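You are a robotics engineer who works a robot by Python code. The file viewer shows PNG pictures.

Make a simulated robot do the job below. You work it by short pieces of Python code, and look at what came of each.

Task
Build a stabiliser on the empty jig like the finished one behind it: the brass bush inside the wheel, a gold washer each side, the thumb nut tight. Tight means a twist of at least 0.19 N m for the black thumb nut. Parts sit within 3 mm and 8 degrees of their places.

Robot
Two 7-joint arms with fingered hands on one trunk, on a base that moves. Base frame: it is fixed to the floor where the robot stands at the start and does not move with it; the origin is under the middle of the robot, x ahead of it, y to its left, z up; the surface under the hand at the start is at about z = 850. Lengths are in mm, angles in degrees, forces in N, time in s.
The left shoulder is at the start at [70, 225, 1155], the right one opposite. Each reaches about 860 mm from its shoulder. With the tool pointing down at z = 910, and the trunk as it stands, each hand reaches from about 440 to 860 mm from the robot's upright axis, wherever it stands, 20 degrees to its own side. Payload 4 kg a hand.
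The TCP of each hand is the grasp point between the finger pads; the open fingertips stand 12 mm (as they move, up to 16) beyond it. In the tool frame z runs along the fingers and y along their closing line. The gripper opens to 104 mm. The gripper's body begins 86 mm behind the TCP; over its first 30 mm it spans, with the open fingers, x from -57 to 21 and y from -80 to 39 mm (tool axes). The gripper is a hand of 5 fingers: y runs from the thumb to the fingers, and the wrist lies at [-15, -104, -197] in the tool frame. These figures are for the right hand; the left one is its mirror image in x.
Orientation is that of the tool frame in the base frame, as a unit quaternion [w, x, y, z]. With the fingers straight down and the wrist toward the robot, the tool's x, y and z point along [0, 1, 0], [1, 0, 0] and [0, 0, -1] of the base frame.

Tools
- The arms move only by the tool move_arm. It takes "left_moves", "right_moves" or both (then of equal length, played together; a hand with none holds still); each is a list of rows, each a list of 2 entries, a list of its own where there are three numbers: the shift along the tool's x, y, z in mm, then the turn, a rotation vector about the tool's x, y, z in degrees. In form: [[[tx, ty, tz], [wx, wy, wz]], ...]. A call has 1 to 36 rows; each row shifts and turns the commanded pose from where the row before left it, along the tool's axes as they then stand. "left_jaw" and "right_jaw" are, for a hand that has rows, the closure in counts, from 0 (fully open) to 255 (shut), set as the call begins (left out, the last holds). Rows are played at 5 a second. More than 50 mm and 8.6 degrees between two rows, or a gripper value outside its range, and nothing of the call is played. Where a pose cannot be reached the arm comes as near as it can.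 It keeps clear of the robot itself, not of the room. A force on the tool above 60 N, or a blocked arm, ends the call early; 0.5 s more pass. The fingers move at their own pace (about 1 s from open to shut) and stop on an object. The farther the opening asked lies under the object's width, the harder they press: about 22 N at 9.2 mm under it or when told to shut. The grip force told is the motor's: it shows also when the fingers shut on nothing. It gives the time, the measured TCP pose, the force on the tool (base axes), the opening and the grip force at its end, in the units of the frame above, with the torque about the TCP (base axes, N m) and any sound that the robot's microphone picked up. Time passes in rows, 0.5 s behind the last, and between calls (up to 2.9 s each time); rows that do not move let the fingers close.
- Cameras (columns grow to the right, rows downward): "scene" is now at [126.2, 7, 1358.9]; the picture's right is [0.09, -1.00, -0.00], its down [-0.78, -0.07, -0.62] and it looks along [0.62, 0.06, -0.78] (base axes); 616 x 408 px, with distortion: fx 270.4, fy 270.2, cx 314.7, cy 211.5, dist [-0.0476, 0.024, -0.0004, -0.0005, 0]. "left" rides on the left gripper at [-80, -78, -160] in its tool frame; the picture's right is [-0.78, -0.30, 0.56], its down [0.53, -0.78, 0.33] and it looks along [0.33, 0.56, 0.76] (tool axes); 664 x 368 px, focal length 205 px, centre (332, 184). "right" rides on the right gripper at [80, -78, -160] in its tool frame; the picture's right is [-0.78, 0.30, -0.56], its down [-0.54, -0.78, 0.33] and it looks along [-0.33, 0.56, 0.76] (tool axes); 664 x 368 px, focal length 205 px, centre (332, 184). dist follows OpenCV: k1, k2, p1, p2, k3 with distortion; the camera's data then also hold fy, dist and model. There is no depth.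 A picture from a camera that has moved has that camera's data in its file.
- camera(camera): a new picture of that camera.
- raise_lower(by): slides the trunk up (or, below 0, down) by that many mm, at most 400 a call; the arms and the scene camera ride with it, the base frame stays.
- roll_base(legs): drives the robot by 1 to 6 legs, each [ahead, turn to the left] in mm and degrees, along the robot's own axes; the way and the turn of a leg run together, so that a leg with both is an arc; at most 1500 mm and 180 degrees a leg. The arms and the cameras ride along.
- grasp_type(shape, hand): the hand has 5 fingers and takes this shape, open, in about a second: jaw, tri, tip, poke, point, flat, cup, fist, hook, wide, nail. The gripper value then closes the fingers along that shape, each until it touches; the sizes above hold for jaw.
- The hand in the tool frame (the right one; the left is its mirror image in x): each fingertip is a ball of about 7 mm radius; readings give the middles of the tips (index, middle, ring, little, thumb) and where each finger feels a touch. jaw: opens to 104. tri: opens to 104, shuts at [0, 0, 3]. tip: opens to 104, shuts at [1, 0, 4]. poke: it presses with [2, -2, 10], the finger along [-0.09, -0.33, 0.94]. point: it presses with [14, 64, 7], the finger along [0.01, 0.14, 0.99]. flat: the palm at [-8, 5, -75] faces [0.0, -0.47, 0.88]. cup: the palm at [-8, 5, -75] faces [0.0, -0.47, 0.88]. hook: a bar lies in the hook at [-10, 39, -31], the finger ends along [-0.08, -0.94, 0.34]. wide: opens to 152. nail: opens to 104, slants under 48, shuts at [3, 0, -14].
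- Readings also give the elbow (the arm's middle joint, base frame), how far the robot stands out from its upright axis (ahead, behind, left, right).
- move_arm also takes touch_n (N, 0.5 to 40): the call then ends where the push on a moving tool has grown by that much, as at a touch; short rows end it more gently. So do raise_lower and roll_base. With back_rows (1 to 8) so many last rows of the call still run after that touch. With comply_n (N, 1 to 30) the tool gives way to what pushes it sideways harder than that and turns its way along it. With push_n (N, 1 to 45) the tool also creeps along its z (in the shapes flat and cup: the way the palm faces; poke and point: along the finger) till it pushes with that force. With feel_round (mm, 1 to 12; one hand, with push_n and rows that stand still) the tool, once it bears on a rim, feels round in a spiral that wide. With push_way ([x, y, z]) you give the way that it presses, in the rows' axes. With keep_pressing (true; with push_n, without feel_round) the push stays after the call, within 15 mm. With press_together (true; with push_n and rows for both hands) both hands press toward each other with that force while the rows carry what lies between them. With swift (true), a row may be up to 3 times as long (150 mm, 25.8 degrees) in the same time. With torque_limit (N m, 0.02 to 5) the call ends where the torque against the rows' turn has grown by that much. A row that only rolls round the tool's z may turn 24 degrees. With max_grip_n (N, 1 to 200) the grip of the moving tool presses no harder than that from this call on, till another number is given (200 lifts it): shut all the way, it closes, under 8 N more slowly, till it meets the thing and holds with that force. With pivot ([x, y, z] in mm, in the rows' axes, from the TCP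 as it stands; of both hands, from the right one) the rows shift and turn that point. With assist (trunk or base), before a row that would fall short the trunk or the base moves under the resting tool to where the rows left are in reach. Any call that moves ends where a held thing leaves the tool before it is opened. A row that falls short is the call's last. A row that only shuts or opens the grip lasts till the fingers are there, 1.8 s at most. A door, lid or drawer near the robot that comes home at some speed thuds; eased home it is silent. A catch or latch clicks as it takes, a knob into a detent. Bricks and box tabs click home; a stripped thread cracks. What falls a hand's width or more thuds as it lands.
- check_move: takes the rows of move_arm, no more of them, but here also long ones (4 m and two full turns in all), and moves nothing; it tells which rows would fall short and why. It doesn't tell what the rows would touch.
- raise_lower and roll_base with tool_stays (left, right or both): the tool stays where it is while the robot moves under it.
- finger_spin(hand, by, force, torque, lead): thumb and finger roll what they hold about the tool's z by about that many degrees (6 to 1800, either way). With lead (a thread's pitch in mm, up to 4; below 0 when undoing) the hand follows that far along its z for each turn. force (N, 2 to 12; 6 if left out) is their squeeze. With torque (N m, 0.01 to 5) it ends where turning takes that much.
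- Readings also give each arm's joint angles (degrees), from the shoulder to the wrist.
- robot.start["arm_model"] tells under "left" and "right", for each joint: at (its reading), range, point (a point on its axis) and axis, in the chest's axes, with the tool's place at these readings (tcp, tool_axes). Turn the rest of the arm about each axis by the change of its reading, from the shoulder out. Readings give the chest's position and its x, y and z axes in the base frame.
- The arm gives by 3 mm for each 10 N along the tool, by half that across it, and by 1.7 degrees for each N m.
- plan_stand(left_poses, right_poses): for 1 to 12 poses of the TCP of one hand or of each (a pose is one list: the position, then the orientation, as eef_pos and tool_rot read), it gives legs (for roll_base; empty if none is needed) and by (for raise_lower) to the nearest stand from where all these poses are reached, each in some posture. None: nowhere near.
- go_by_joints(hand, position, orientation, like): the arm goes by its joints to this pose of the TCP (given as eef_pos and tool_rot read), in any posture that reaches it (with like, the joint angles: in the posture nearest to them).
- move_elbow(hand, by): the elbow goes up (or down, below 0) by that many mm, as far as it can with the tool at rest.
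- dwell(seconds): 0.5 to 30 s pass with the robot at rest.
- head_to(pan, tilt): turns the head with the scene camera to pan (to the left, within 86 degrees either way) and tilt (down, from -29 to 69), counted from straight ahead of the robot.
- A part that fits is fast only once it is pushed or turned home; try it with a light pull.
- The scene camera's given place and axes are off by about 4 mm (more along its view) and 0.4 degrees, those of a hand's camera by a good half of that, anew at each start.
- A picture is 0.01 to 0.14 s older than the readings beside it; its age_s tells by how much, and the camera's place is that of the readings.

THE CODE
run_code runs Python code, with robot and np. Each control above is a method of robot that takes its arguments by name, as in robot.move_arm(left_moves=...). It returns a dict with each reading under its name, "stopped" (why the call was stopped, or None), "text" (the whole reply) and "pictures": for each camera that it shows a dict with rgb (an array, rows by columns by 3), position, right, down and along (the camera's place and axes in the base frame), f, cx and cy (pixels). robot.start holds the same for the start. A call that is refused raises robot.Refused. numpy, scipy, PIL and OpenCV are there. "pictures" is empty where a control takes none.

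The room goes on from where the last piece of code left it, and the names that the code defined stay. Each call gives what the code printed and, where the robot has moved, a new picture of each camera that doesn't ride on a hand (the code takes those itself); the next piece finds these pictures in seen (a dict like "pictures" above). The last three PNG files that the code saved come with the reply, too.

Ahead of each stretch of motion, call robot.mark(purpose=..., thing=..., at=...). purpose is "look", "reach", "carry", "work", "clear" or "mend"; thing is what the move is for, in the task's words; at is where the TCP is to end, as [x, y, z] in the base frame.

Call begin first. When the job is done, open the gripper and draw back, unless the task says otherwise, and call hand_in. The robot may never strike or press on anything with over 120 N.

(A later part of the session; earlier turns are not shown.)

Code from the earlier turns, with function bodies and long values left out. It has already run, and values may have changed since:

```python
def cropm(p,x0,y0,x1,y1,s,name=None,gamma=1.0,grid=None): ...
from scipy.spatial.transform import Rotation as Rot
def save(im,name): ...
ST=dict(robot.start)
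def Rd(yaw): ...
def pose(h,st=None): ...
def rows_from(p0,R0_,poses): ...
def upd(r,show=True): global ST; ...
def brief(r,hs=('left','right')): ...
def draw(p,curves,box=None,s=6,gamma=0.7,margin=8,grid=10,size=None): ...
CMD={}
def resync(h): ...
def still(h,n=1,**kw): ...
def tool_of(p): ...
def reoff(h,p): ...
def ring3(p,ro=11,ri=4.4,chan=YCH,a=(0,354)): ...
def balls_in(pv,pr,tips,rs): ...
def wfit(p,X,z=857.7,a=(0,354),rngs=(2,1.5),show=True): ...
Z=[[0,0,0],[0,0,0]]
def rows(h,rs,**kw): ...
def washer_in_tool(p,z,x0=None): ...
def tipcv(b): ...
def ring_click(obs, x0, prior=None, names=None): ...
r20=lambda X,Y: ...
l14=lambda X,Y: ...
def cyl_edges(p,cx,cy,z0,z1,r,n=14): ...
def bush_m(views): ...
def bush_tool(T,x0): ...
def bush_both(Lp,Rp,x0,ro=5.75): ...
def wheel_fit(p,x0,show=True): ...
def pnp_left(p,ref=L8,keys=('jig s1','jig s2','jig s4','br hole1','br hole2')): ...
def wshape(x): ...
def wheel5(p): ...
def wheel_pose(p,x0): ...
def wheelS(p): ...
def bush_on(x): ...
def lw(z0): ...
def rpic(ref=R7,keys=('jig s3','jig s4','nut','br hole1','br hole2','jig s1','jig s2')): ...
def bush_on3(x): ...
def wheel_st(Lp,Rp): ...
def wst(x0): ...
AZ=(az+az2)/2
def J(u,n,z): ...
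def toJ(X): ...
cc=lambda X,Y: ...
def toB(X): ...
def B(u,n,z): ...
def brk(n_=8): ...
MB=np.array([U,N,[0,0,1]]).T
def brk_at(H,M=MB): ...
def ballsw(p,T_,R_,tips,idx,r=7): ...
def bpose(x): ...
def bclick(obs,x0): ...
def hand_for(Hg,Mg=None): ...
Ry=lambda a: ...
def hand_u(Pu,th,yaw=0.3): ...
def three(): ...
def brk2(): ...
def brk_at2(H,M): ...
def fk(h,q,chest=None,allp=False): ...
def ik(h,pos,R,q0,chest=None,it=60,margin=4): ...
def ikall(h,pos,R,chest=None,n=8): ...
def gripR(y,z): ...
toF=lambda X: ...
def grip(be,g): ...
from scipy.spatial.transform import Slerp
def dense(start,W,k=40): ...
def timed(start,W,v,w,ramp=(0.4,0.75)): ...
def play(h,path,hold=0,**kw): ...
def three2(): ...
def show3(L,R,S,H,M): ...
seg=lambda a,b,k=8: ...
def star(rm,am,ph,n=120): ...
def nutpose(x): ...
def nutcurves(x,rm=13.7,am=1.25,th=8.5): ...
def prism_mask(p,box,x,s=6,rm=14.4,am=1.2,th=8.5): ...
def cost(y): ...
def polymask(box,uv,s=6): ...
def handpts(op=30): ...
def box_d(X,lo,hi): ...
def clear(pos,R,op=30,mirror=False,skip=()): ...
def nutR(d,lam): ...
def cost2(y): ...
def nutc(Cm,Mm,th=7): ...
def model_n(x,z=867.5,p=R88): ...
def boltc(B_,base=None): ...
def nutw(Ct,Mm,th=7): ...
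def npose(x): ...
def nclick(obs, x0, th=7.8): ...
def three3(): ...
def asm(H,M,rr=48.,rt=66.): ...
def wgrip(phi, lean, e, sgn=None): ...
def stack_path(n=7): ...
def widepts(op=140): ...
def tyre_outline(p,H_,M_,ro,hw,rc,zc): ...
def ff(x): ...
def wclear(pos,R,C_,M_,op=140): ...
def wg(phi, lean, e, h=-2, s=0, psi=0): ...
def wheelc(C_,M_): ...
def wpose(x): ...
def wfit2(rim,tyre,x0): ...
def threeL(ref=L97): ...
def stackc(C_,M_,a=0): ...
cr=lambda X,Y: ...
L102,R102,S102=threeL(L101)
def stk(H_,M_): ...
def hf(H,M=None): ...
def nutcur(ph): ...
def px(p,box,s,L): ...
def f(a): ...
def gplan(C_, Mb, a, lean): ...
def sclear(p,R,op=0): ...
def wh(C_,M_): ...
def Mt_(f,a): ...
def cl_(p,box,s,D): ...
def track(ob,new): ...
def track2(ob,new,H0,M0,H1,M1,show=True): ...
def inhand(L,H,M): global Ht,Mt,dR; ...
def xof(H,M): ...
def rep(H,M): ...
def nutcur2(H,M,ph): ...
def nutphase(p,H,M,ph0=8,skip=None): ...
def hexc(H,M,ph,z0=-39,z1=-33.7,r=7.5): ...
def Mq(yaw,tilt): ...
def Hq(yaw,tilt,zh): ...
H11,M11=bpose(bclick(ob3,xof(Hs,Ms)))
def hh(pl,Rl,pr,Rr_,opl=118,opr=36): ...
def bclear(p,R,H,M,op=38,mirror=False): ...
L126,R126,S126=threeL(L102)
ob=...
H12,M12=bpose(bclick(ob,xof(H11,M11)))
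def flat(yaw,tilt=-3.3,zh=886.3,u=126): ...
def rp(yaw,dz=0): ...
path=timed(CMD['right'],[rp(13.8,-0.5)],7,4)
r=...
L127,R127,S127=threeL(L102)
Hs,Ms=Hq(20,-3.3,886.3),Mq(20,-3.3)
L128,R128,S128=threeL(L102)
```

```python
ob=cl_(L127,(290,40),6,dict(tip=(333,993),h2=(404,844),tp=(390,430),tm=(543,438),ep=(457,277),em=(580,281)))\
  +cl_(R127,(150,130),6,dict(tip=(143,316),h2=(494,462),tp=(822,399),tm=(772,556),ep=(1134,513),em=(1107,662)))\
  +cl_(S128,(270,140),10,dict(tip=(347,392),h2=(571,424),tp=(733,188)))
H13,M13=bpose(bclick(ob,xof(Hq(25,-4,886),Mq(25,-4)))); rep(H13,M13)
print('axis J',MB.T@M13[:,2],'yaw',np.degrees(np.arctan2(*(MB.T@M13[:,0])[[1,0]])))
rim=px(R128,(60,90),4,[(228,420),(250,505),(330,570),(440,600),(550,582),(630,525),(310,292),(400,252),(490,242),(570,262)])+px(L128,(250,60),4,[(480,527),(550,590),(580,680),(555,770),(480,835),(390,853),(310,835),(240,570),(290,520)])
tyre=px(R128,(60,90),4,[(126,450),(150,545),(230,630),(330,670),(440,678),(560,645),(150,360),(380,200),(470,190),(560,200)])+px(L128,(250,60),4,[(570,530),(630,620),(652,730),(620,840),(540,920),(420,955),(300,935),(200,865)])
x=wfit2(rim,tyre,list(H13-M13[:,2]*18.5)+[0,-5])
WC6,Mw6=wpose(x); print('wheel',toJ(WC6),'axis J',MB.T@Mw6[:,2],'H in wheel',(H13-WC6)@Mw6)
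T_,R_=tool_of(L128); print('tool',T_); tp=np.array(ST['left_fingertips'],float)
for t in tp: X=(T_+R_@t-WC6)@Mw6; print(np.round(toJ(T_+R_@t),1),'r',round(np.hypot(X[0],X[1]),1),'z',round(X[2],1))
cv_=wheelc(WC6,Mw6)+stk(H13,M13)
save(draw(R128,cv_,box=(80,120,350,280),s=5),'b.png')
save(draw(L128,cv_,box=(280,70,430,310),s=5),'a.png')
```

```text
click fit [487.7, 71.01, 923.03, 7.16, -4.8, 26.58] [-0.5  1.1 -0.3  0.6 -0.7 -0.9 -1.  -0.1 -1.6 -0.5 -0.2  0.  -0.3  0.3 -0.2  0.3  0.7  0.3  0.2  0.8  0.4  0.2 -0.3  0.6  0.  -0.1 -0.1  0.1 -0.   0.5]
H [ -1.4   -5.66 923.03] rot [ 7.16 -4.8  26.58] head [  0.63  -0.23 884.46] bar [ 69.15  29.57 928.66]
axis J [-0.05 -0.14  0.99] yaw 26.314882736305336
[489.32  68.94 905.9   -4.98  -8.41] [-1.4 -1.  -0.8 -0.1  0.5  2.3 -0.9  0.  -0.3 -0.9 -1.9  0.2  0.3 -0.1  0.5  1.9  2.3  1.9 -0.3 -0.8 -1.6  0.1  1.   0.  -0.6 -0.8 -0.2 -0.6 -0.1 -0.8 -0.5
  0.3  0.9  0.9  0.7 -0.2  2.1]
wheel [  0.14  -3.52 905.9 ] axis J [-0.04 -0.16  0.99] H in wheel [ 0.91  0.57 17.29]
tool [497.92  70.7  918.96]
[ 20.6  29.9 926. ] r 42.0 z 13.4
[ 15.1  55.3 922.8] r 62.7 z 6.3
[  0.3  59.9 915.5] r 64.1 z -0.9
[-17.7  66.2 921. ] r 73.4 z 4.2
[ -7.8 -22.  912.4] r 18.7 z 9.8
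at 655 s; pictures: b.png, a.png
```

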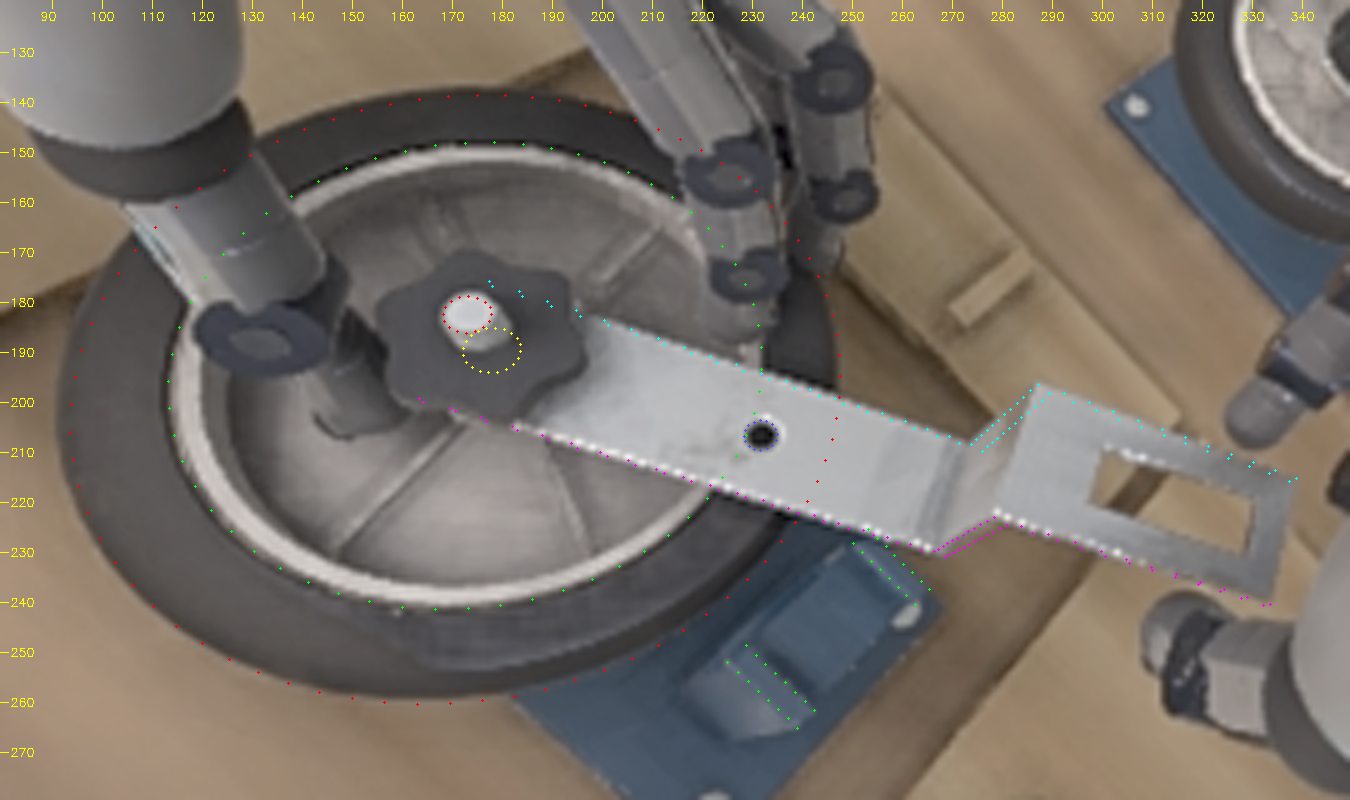

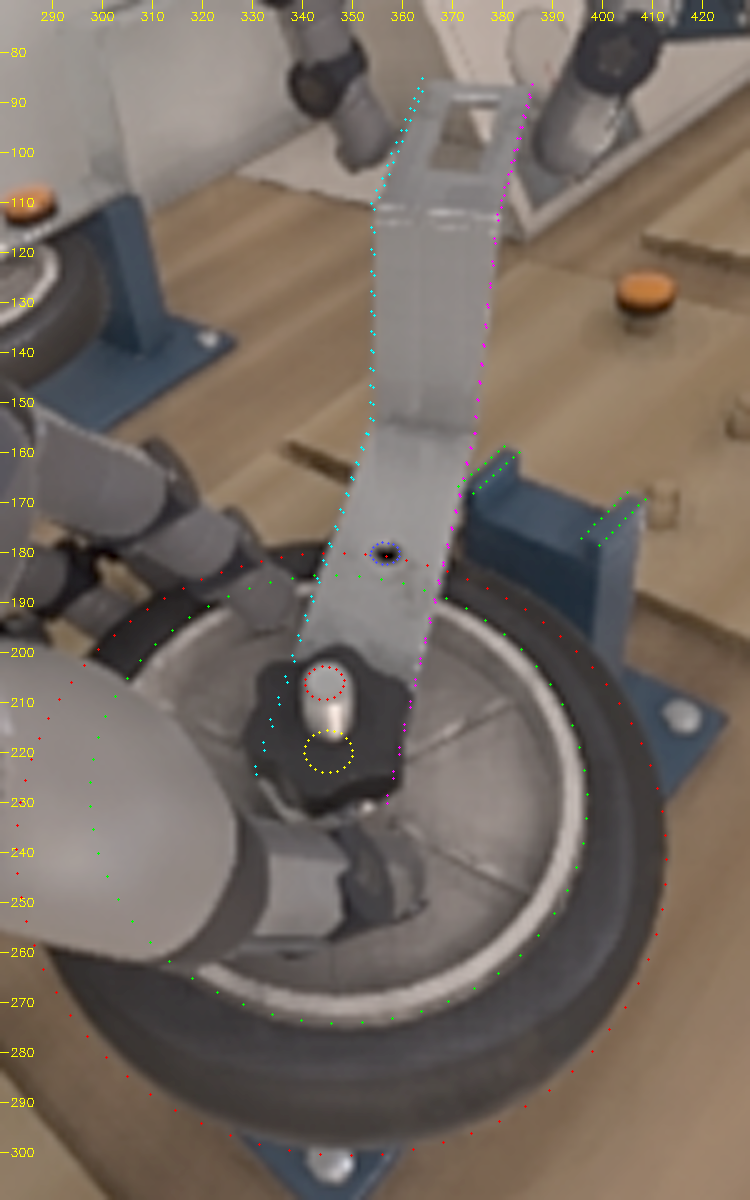

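```python
reoff('right',R128); reoff('left',L128)
T_,R_=tool_of(R128); tp=np.array(ST['right_fingertips'],float)
print('tips in bracket frame',[np.round((T_+R_@tp[i]-H13)@M13,1) for i in (0,4)])
ctr=T_+R_@((tp[0]+tp[4])/2); cb=(ctr-H13)@M13; print(cb)
tgt=H13+M13@[cb[0],0,52.0]
Rn=M13@MB.T@Rd(AZ+90)   # closing line across the flat, tool z along the bolt
Rn=Slerp([0,1],Rot.from_matrix([CMD['right'][1],Rn]))(0.8).as_matrix()
pr=(tgt-Rn@[0.5,-0.5,3.6],Rn); print(pr[0]-CMD['right'][0],np.degrees(Rot.from_matrix(Rn@CMD['right'][1].T).as_rotvec()), hh(*pose('left'),*pr,opl=70))
pathR=timed(CMD['right'],[pr],3,5,ramp=(0.6,))
print([ [np.round((p+R@tp[i]-H13)@M13,1).tolist() for i in (0,4)] for p,R in pathR])
```

```text
tool [507.68 -52.78 987.8 ] reading [507.8 -53.5 990. ] rot err [-0.07 -0.27  0.05]
tool [497.92  70.7  918.96] reading [498.1  71.6 918.6] rot err [-0.44 -0.08  0.16]
tips in bracket frame [array([133.5,  24.7,  43.1]), array([127.7, -20.3,  50.5])]
[130.56   2.23  46.8 ]
[-2.82  0.52  4.52] [-4.52 -5.14  7.66] 89.0
[[[132.7, 24.3, 44.9], [128.3, -21.0, 51.3]], [[131.3, 23.6, 48.0], [129.6, -22.1, 52.5]], [[130.5, 23.2, 49.9], [130.3, -22.7, 53.2]]]
at 655 s; pictures: none, as the robot has not moved
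```

```python
tgt=H13+M13@[125,0,52.3]
Rn=M13@MB.T@Rd(AZ+90)
pr=(tgt-Rn@[0.5,-0.5,3.6],Rn)
pathR=timed(CMD['right'],[pr],3.5,5,ramp=(0.6,))
rsR=rows_from(*CMD['right'],pathR)
print(robot.check_move(right_moves=rsR)['text'][:60])
r=upd(robot.move_arm(right_moves=rsR,left_moves=[Z]*len(rsR),left_jaw=255,max_grip_n=8)); print(r['stopped'])
if r['stopped']: resync('right'); resync('left'); brief(r)
else:
    CMD['right']=pathR[-1]; brief(r)
    r=still('right',3,right_jaw=255,max_grip_n=8)
L129,R129,S129=threeL(L102)
print(ST['left_force'],ST['left_fingertips'],pose('left')[0])
save(draw(R129,cv_,box=(80,110,380,290),s=4),'b.png')
save(draw(L129,cv_,box=(280,60,430,310),s=5),'a.png')
```

```text
every row is in reach
right fingertips at the last pose, as 
stopped in row 3 (left hand): the held thing left the tool; the commanded pose is now the measured one
t: 656.5 | left joints allow a turn about the tool's z of: [90.0, -190.0] | right joints allow a turn about the tool's z of: [300.0, -50.0] | stopped in row 3 (left hand): the held thing left the tool; the commanded pose is now the measured one
left pos [505.1  70.4 921.1] rot [-34.93  -1.7  -48.15] F [6.6, -4.6, 4.3] T [-0.08, -0.1, 0.05] w 43.7 gf 10.3 wide
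   tips [[-6.4, 16.8, 2.9], [12.1, 42.6, 6.1], [28.7, 44.5, 1.4], [41.8, 45.7, -14.1], [-3.3, -19.8, 2.0]] q [73.2, 44.0, -84.9, 85.0, 127.6, -38.2, -25.2]
    left_touch: [[-0.8, 23.9, 0.1], [9.8, 41.5, 9.8], -, -, [-4.4, -22.1, 10.4]]
right pos [506.  -50.6 990.2] rot [-1.38 -2.03  3.97] F [0.2, 0.2, 0.2] T [0.01, -0.02, 0.01] w 30.1 gf 0.1 tip
   tips [[0.0, 22.9, 5.1], [-9.6, -3.8, -46.7], [-25.1, -6.5, -54.5], [-36.1, -7.9, -62.3], [0.0, -23.2, 2.9]] q [96.9, 28.4, -95.2, 104.4, -122.9, 77.0, -103.0]
jig s4 0.96 [-0.8  0.2  0. ]; 
pnp n 1 [0.56, -0.13, 0.05, -0.01, -0.03, 0.0] rms px 0.06

jig s4 0.97 [-1.8  0.   0. ]; 
pnp n 1 [1.42, 0.01, 0.02, -0.0, -0.03, 0.03] rms px 0.1
jig s4 0.99 [-0.2  0.2  0. ]; jig s3 0.99 [ 0.  -0.4  0. ]; 
pnp n 2 [0.03, 0.02, 0.01, 0.0, -0.0, 0.01] rms px 0.09
[6.6, -4.6, 4.3] [[-6.4, 16.8, 2.9], [12.1, 42.6, 6.1], [28.7, 44.5, 1.4], [41.8, 45.7, -14.1], [-3.3, -19.8, 2.0]] [505.1  70.4 921.1]
at 657 s; pictures: scene, b.png, a.png
```

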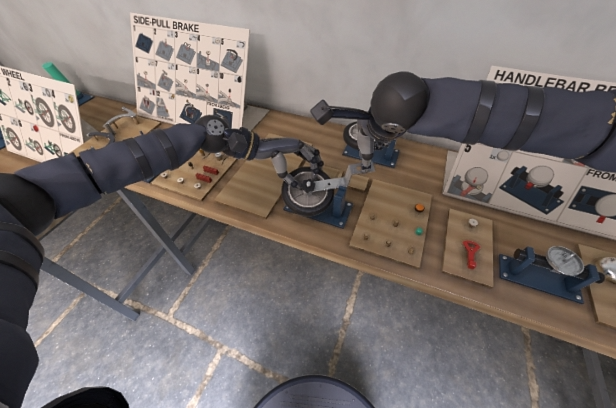

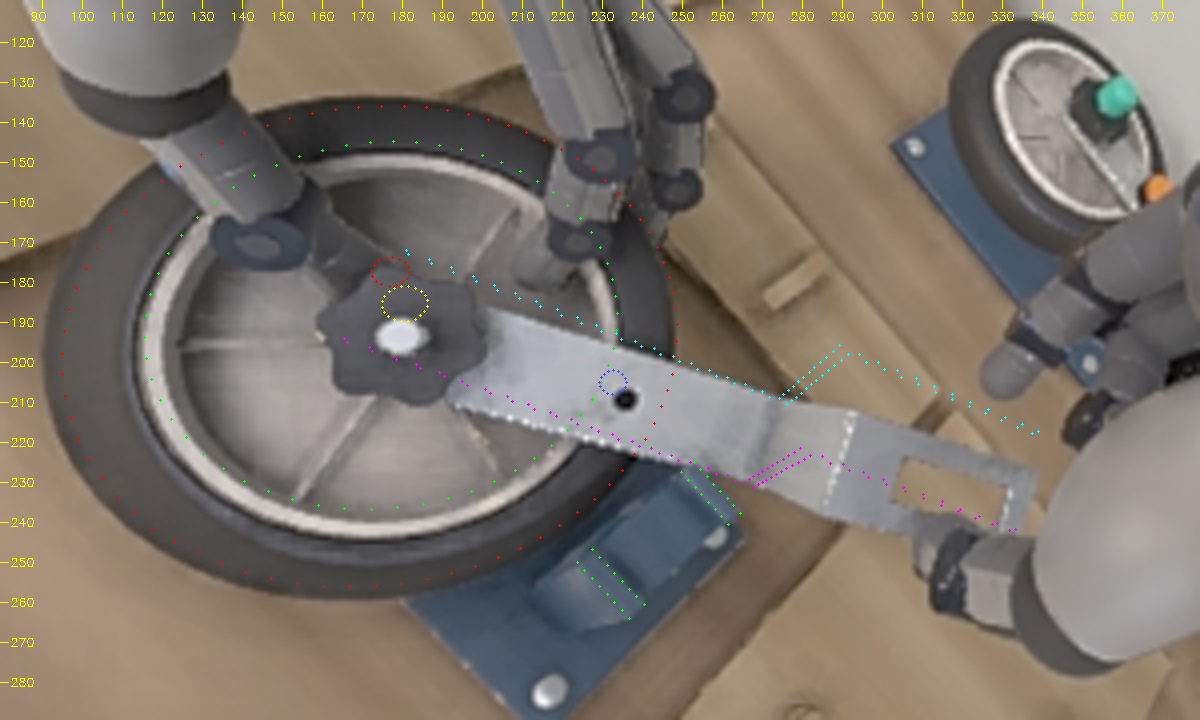

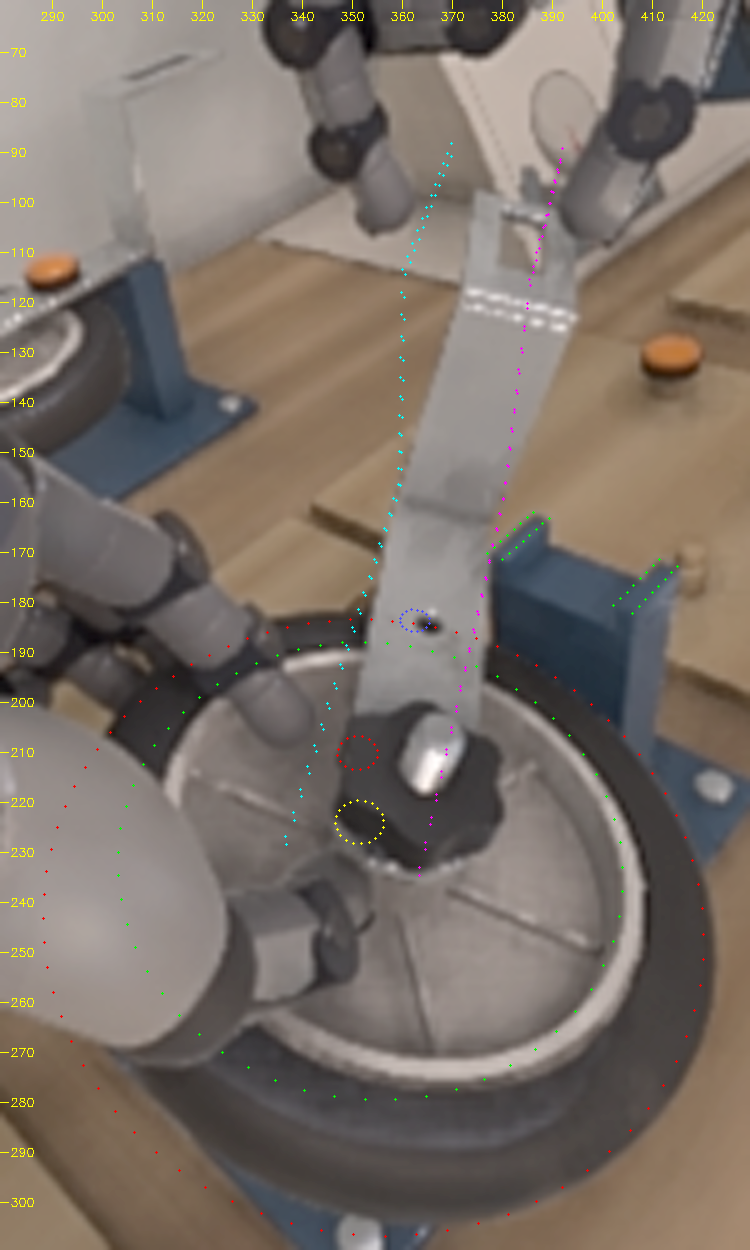

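```python
L130,R130,S130=threeL(L102)
save(cropm(R130,150,150,360,270,6,None,0.6,10),'b.png')
save(cropm(L130,320,80,420,250,7,None,0.6,10),'a.png')
save(cropm(S130,270,140,385,232,10,None,0.6,10),'c.png')
print(L130['position'],L129['position'])
```

```text
jig s4 0.97 [-0.8  0.2  0. ]; 
pnp n 1 [0.56, -0.13, 0.05, -0.01, -0.03, 0.0] rms px 0.06

jig s4 0.97 [-1.8  0.   0. ]; 
pnp n 1 [1.42, 0.01, 0.02, -0.0, -0.03, 0.03] rms px 0.1
jig s4 0.99 [-0.2  0.2  0. ]; jig s3 0.99 [ 0.  -0.2  0. ]; 
pnp n 2 [0.03, -0.01, 0.01, -0.0, -0.0, 0.0] rms px 0.06
[ 427.5  166.3 1072.7] [ 427.5  166.3 1072.7]
at 657 s; pictures: b.png, a.png, c.png
```

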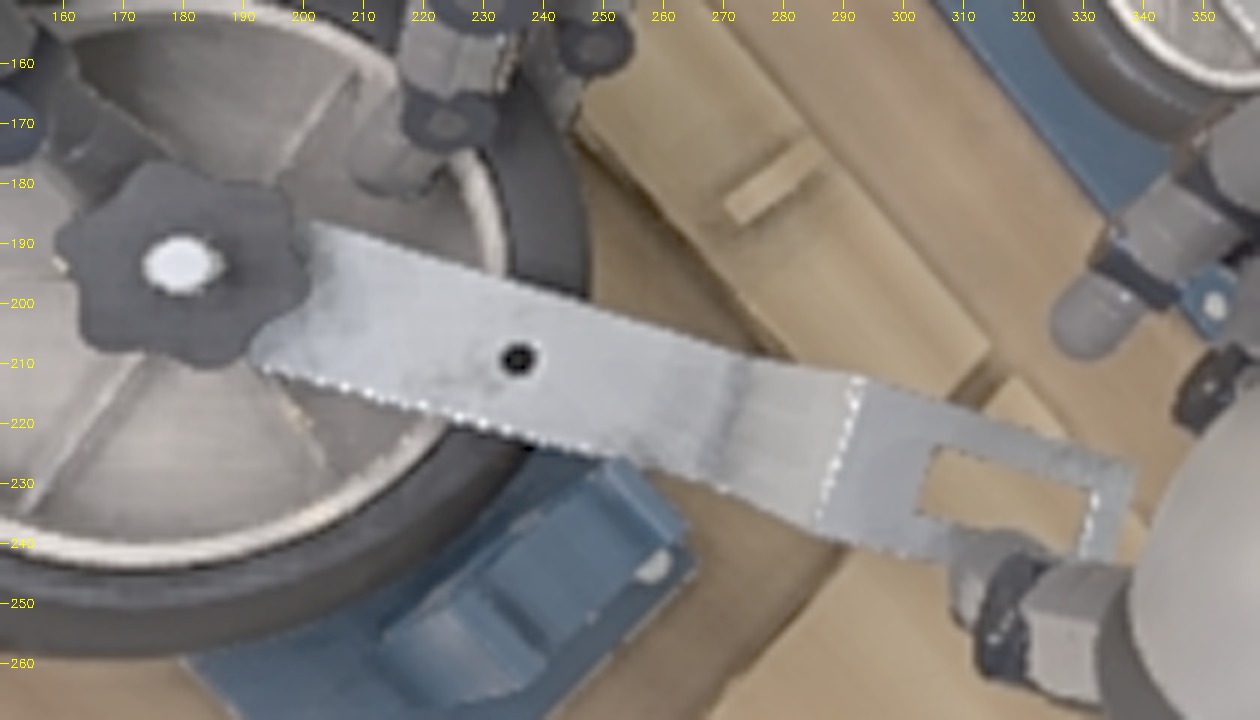

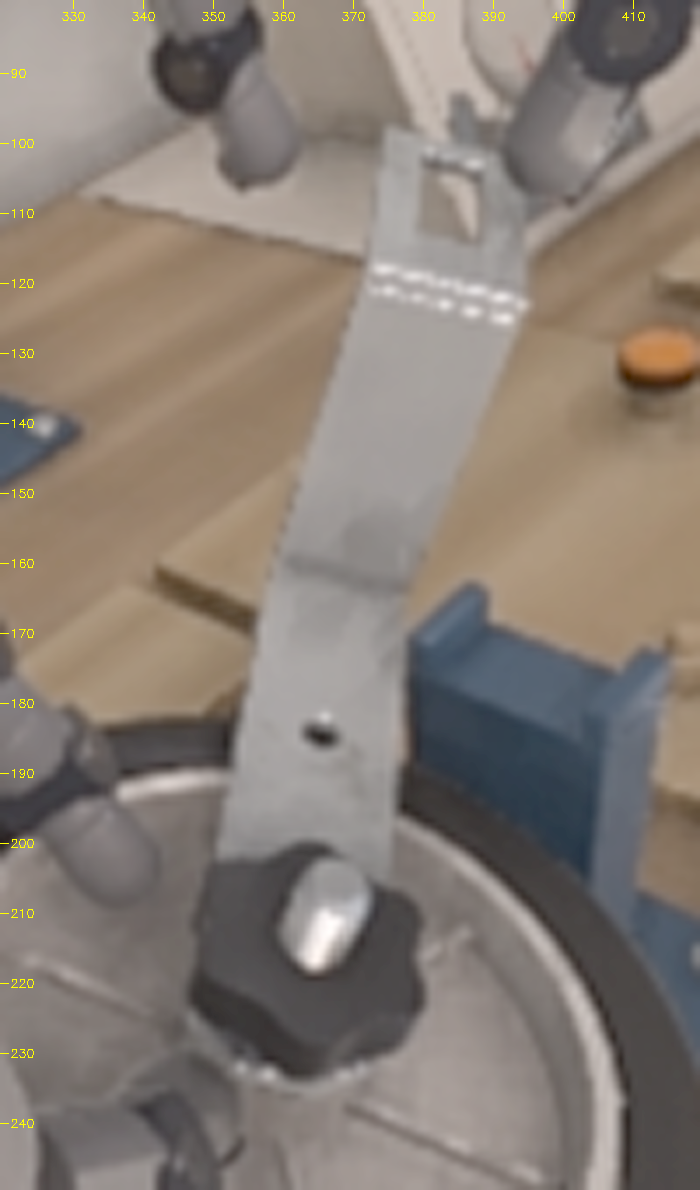

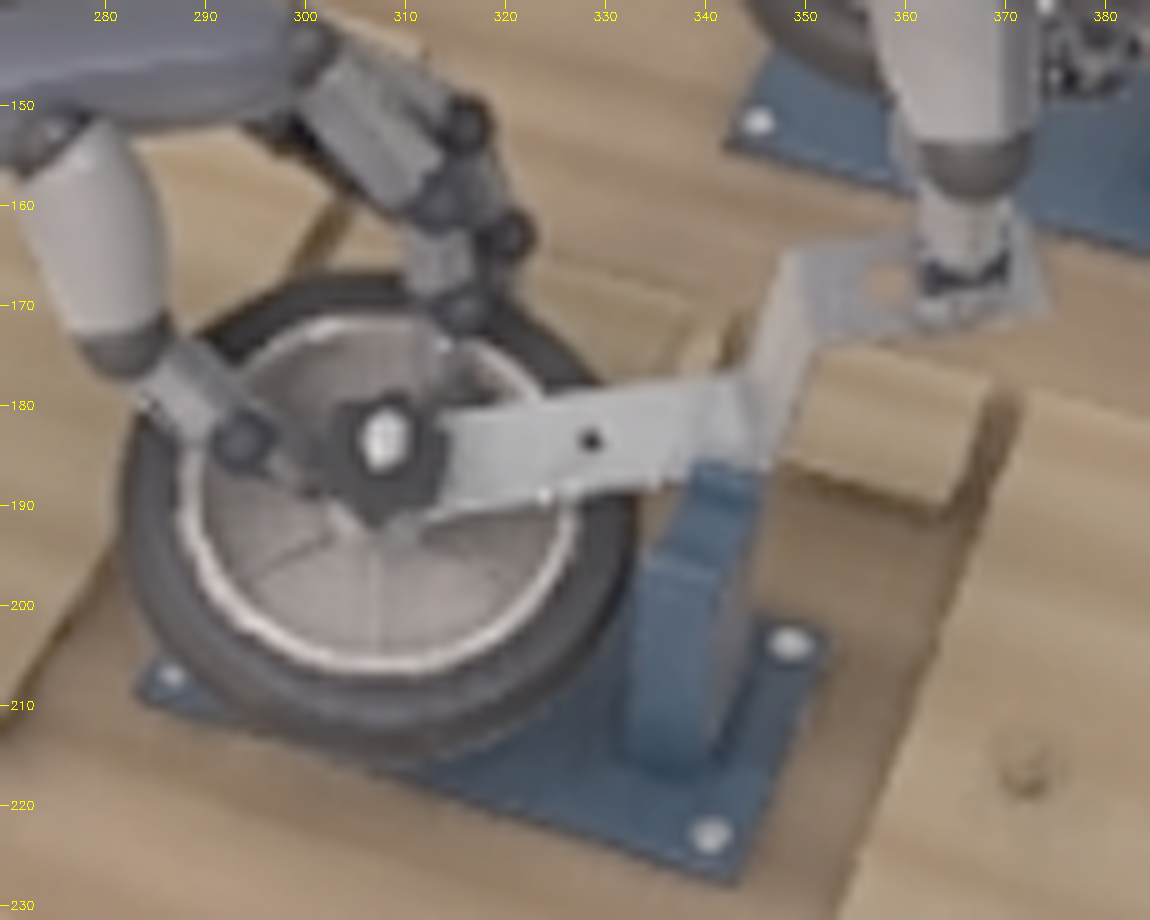

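```python
ob=cl_(L130,(320,80),7,dict(tip=(340,882),h2=(321,733),tp=(372,262),tm=(530,300),ep=(385,126)))\
  +cl_(R130,(150,150),6,dict(tip=(180,265),h2=(518,359),tp=(862,375),tm=(812,530),ep=(1137,466)))\
  +cl_(S130,(270,140),10,dict(tip=(383,435),h2=(591,440),tp=(790,252),em=(1052,310)))
H14,M14=bpose(bclick(ob,xof(H13,M13))); rep(H14,M14)
print('axis J',MB.T@M14[:,2],'yaw',np.degrees(np.arctan2(*(MB.T@M14[:,0])[[1,0]])))
print('near edge',[np.round(toJ(H14+M14@np.array([u,-12,-1.5])),1).tolist() for u in (66,72,78,90)])
WC7=H14-M14[:,2]*18.5; print('wheel',toJ(WC7))
th=np.linspace(0,2*np.pi,72); ty=np.array([toJ(WC7+M14@[61*np.cos(t),61*np.sin(t),-3]) for t in th]); print('tyre-post',box_d(ty,[70,-17,855],[88,18,926]).min(),'lowest',ty[:,2].min())
for h,p in (('left',L130),('right',R130)):
    T_,R_=tool_of(p); print(h,'tool',T_,pose(h)[0]); tp=np.array(ST[h+'_fingertips'],float)
    for i,t in enumerate(tp):
        if h=='left' or i in (0,4): X=(T_+R_@t-H14)@M14; print('  ',np.round(toJ(T_+R_@t),1),'in bracket',np.round(X,1),'r',round(np.hypot(X[0],X[1]),1))
cv_=wheelc(WC7,M14)+stk(H14,M14)
save(draw(R130,cv_,box=(80,120,350,280),s=5),'b.png')
save(draw(L130,cv_,box=(280,70,430,310),s=5),'a.png')
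```

```text
click fit [481.42, 64.83, 923.07, 17.85, 4.94, 32.94] [-0.3 -0.  -0.5  0.5 -1.  -0.3 -0.3  0.1 -0.2 -0.5 -0.2  0.2 -0.2  0.3  0.1  0.6 -0.1  1.1 -0.1  0.   0.5 -0.6  0.1  0.3 -0.  -0.4  0.2  0.2]
H [  6.27  -9.99 923.07] rot [17.85  4.94 32.94] head [ -0.22   0.37 886.03] bar [ 71.9   34.03 920.71]
axis J [ 0.17 -0.27  0.95] yaw 33.167458098690005
near edge [[67.5, 17.0, 918.3], [72.5, 20.3, 918.3], [77.6, 23.6, 918.4], [87.6, 30.1, 918.4]]
wheel [  3.19  -5.08 905.5 ]
tyre-post 7.1789048973227665 lowest 883.536614548034
left tool [504.32  69.85 920.75] [505.1  70.4 921.1]
   [  9.1  21.1 925.9] in bracket [19.4 24.1 -5.1] r 30.9
   [ 10.7  52.6 920.8] in bracket [ 37.9  46.6 -18. ] r 60.1
   [ -2.3  63.4 917. ] in bracket [ 32.9  60.8 -26.7] r 69.2
   [-19.3  72.4 923.6] in bracket [ 23.7  78.9 -25.6] r 82.4
   [-11.   -7.9 915.6] in bracket [-13.3   8.3 -10.6] r 15.7
right tool [507.87 -51.01 989.58] [506.  -50.6 990.2]
   [102.5  69.2 985.3] in bracket [124.2  32.2  54.1] r 128.3
   [118.3  25.8 985.9] in bracket [113.7 -10.3  68.8] r 114.2
at 657 s; pictures: b.png, a.png
```

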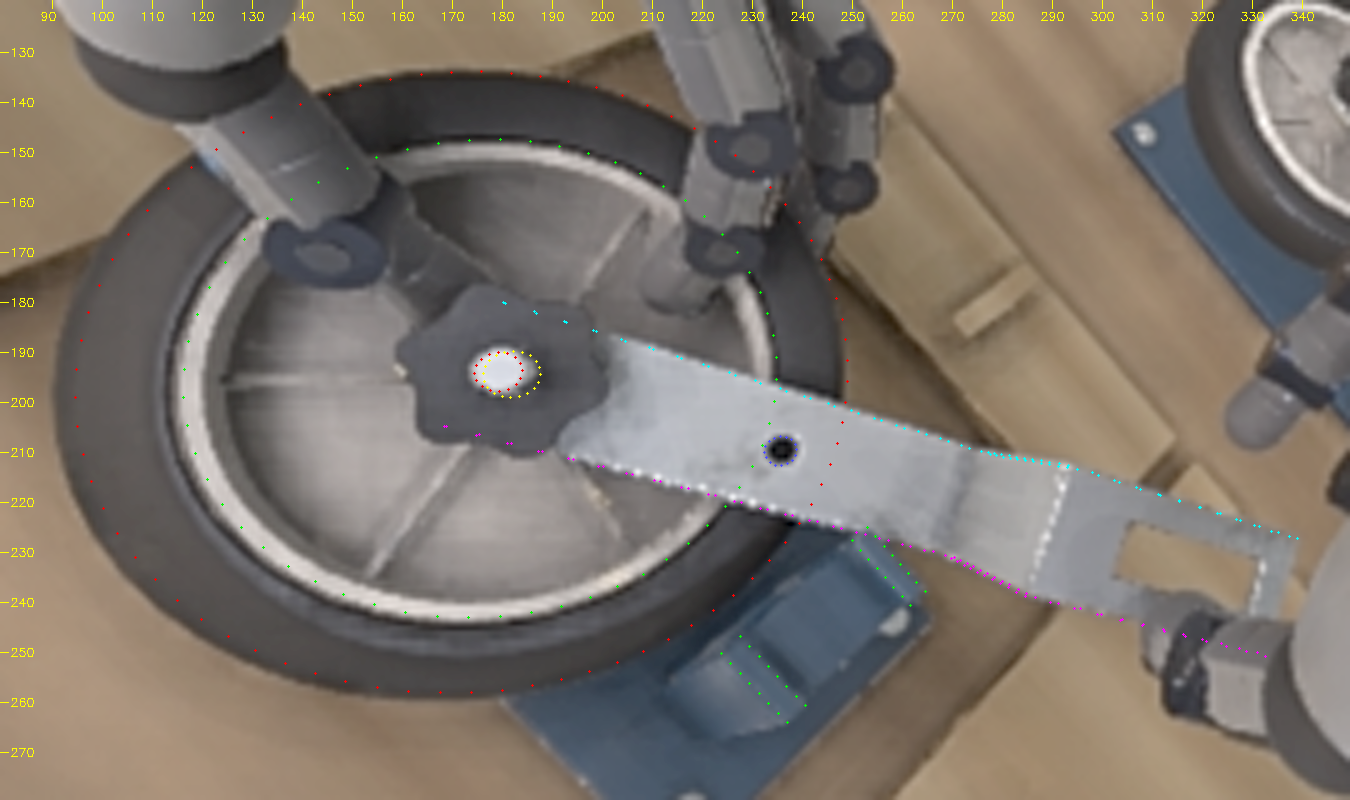

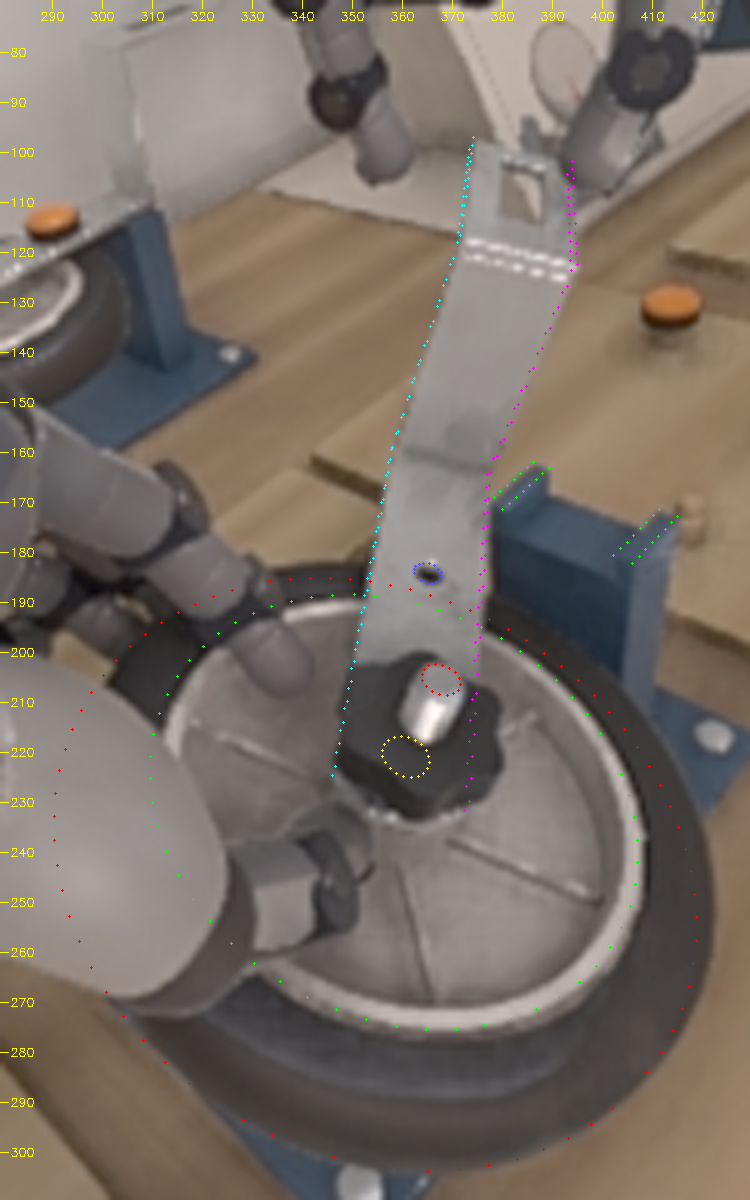

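```python
reoff('right',R130)
Rn=M14@MB.T@Rd(AZ+90)
def rg(u,n,z,R=Rn): return H14+M14@[u,n,z]-R@[0.5,-0.6,3.8],R
Rh=Slerp([0,1],Rot.from_matrix([CMD['right'][1],Rn]))(0.55).as_matrix()
pathR=timed(CMD['right'],[rg(121,1,64,Rh),rg(122,0,53.0)],5,6,ramp=(0.4,0.75))
for p,R in pathR: print([np.round((p+R@np.array(t)-H14)@M14,1).tolist() for t in ([0.5,29,4.5],[0,-30,3])],hh(*pose('left'),p,R,opl=50,opr=46),bclear(p,R,H14,M14,46))
print(robot.check_move(right_moves=rows_from(*CMD['right'],pathR))['text'][:100])
print('left retreat dir in bracket frame',M14.T@(-pose('left')[1][:,2]),'left y',M14.T@pose('left')[1][:,1])
```

```text
tool [507.87 -51.01 989.58] reading [506.  -50.6 990.2] rot err [ 0.2  -0.03  0.05]
[[125.0, 37.0, 53.9], [113.1, -18.5, 70.3]] 92.0 {'upper': 9.7, 'riser': 20.4}
[[124.7, 34.8, 55.8], [114.9, -21.8, 69.7]] 92.7 {'upper': 10.9, 'riser': 22.5}
[[124.2, 31.6, 58.3], [117.4, -26.0, 68.9]] 93.7 {'upper': 13.1, 'riser': 25.8}
[[123.6, 30.1, 58.1], [119.3, -28.3, 65.6]] 93.1 {'upper': 12.3, 'riser': 27.3}
[[122.9, 29.9, 55.4], [120.8, -28.9, 60.1]] 91.1 {'upper': 11.1, 'riser': 27.6}
[[122.3, 29.7, 53.4], [121.9, -29.2, 56.0]] 89.5 {'upper': 10.8, 'riser': 28.4}
[[122.0, 29.6, 52.3], [122.5, -29.4, 53.8]] 88.7 {'upper': 10.9, 'riser': 28.2}
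every row is in reach
right fingertips at the last pose, as now bent (base frame): [[519.0, -49.0, 9
left retreat dir in bracket frame [-0.43  0.6   0.68] left y [0.86 0.5  0.1 ]
at 657 s; pictures: scene
```

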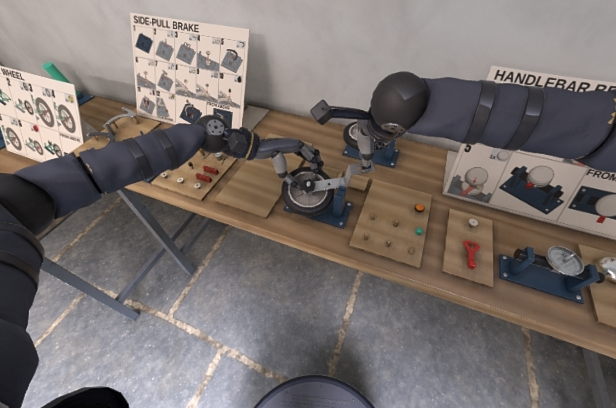

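```python
robot.mark(purpose='mend',thing='bracket (hold the leaning stack)',at=list(map(float,pathR[-1][0])))
r=play('right',pathR,right_jaw=145)
L131,R131,S131=threeL(L102)
ob3=track2([o for o in ob if o[0]['cam']!='right'],dict(left=L131,right=R131,scene=S131),H14,M14,H14,M14)
H15,M15=bpose(bclick(ob3,xof(H14,M14))); rep(H15,M15)
T_,R_=tool_of(R131); tp=np.array(ST['right_fingertips'],float); tb=[(T_+R_@tp[i]-H15)@M15 for i in (0,4)]; print(np.round(tb,1))
ok=(not r['stopped']) and len(ob3)>=5 and abs((tb[0]+tb[1])[1]/2)<5 and abs(tb[0][2]-53)<4 and abs(tb[1][2]-53)<4
print('ok',ok)
if ok:
    r=still('right',3,right_jaw=255,max_grip_n=9)
    L131,R131,S131=threeL(L102)
print(ST['left_force'],ST['left_fingertips'],pose('left')[0],ST['left_grip_force'])
save(draw(R131,cv_,box=(80,110,380,290),s=4),'b.png')
save(draw(L131,cv_,box=(280,60,430,310),s=5),'a.png')
```

```text
stopped: None
t: 659.0 | right joints allow a turn about the tool's z of: [310.0, -40.0]
right pos [497.1 -54.  982. ] rot [  2.12 -18.13  17.07] F [-0.4, 0.5, -0.6] T [-0.02, 0.03, -0.01] w 45.9 gf 0.1 tip
   tips [[-0.3, 29.6, 3.8], [-9.6, -3.8, -46.7], [-25.1, -6.5, -54.5], [-36.1, -7.9, -62.3], [0.0, -30.1, 3.3]] q [92.2, 38.4, -98.2, 118.2, -146.2, 64.1, -100.9]
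   meas-cmd [-3.82  2.99  4.05]
jig s4 0.96 [2.2 0.6 0. ]; 
pnp n 1 [-1.8, -0.42, -0.22, -0.02, 0.05, -0.01] rms px 0.09

jig s4 0.98 [ 0. -2.  0.]; 
pnp n 1 [0.02, 0.84, -0.59, 0.06, -0.0, 0.0] rms px 0.13
jig s4 0.98 [-0.2  0.   0. ]; jig s3 0.98 [ 0.  -0.4  0. ]; 
pnp n 2 [0.03, 0.05, 0.01, 0.01, -0.0, 0.01] rms px 0.06
l tip 0.96 [-0.2 -0.2]; l h2 0.98 [ 0.  -0.6]; l tp 0.86 [-0.6 -1.4]; l tm 0.94 [ 0.6 -1.4]; l ep 0.98 [-0.2 -1.4]; s tip 0.99 [-0.2  0. ]; s h2 0.97 [-0.2 -0.2]; s tp 0.72 [6.2 8. ]; s em 0.63 [ 3.8 -4.2]; 
click fit [480.65, 65.6, 924.54, 17.67, 4.71, 32.9] [ 0.2 -0.1 -0.1  0.6 -0.1 -0.1 -0.3  0.3  0.3 -0.4  0.2 -0.9 -0.   0.2]
H [  5.75 -10.94 924.54] rot [17.67  4.71 32.9 ] head [ -0.56  -0.64 887.46] bar [ 71.45  32.99 922.4 ]
[[121.   28.6  54. ]
 [120.7 -31.1  54.4]]
ok True
stopped: None
t: 661.4 | right joints allow a turn about the tool's z of: [310.0, -40.0]
right pos [497.  -56.9 982.2] rot [  2.12 -18.29  16.74] F [-0.4, -1.5, 1.5] T [0.04, 0.02, 0.01] w 2.6 gf 7.2 tip
   tips [[1.4, 13.7, 5.3], [-7.6, -4.4, -46.7], [-25.1, -6.5, -54.5], [-37.3, -7.5, -62.5], [-0.6, -11.1, 4.3]] q [92.3, 38.5, -98.1, 118.3, -146.2, 64.4, -100.8]
    right_mean force: [0.09, -0.8, 0.61]
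jig s4 0.96 [-0.6  1.4  0. ]; 
pnp n 1 [0.41, -1.11, 0.12, -0.04, -0.02, -0.01] rms px 0.09

jig s4 0.98 [ 0.8 -0.6  0. ]; 
pnp n 1 [-0.54, 0.21, -0.19, 0.02, 0.02, -0.02] rms px 0.08
jig s4 0.99 [-0.8  0.   0. ]; jig s3 0.99 [ 0.2 -0.2  0. ]; 
pnp n 2 [0.09, 0.03, 0.03, 0.0, -0.01, 0.0] rms px 0.12
[9.5, -4.8, 6.3] [[-6.4, 16.8, 2.9], [13.0, 40.1, 6.5], [27.6, 42.8, 0.5], [42.2, 42.0, -12.0], [-3.1, -19.3, 0.7]] [505.   69.4 924.8] 8.4
at 661 s; pictures: scene, b.png, a.png
```

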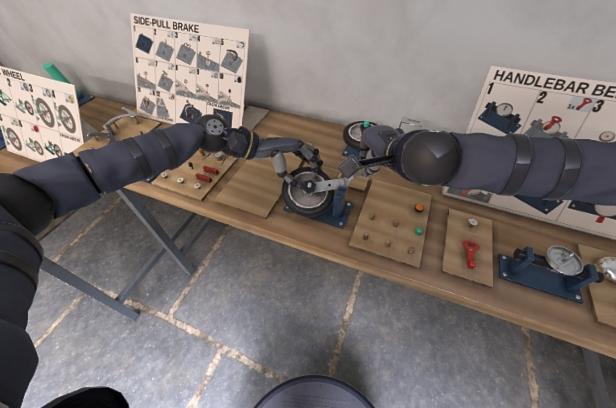

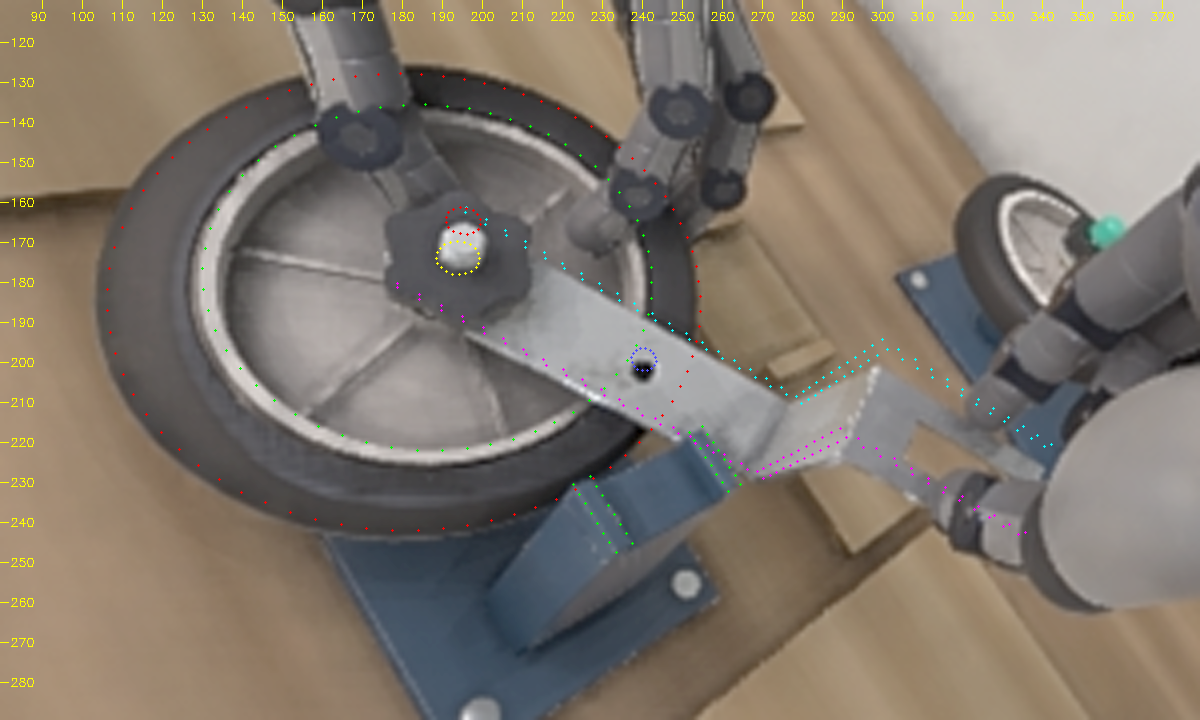

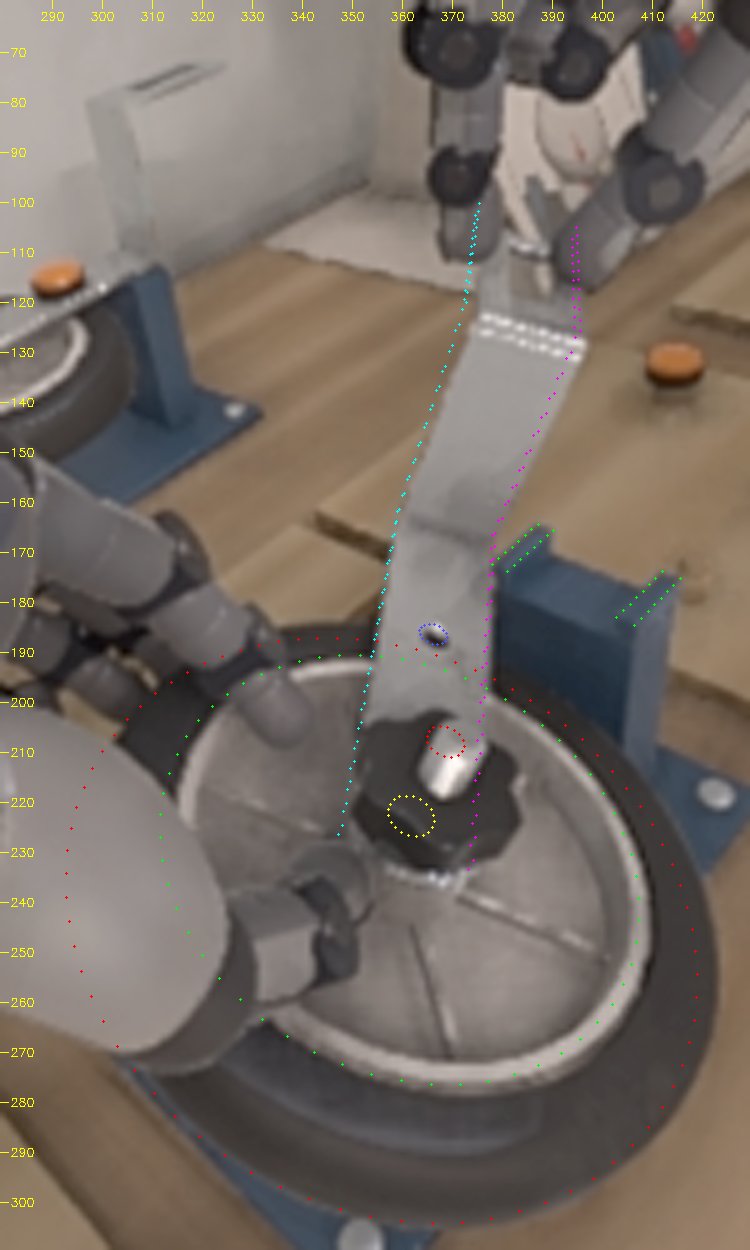

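```python
ob=cl_(L131,(280,60),5,dict(tip=(458,737),h2=(433,637),tp=(478,312),tm=(587,342)))\
  +cl_(R131,(80,110),4,dict(tip=(463,240),h2=(643,370),tp=(878,366),tm=(842,464),lin_p=(790,400)))
H15,M15=bpose(bclick(ob,xof(H14,M14))); rep(H15,M15)
print('axis J',MB.T@M15[:,2],'yaw',np.degrees(np.arctan2(*(MB.T@M15[:,0])[[1,0]])))
T_,R_=tool_of(R131); tp=np.array(ST['right_fingertips'],float); print(np.round([(T_+R_@tp[i]-H15)@M15 for i in (0,4)],1))
WC7=H15-M15[:,2]*18.5; ty=np.array([toJ(WC7+M15@[61*np.cos(t),61*np.sin(t),-3]) for t in th]); print('tyre-post',box_d(ty,[70,-17,855],[88,18,926]).min(),'lowest',ty[:,2].min())
cv_=wheelc(WC7,M15)+stk(H15,M15)
save(draw(R131,cv_,box=(170,150,370,260),s=7),'b.png')
save(draw(L131,cv_,box=(340,70,430,250),s=7),'a.png')
save(draw(S131,cv_,box=(275,150,385,220),s=10),'c.png')
```

```text
click fit [479.98, 62.88, 922.26, 20.73, 8.48, 34.44] [ 1.8 -0.1  0.3  0.9  0.3  0.6  0.2  1.2  0.4 -0.1  0.3 -0.3  1.1 -0.3 -0.4 -1.9  1.3  0.3]
H [  8.55 -10.83 922.26] rot [20.73  8.48 34.44] head [ -0.8    0.44 886.12] bar [ 72.33  35.58 917.  ]
axis J [ 0.24 -0.29  0.93] yaw 35.2220742485404
[[116.4  16.   59.6]
 [117.7  -8.7  62.2]]
tyre-post 7.43370436612058 lowest 879.4390856985493
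at 661 s; pictures: b.png, a.png, c.png
```

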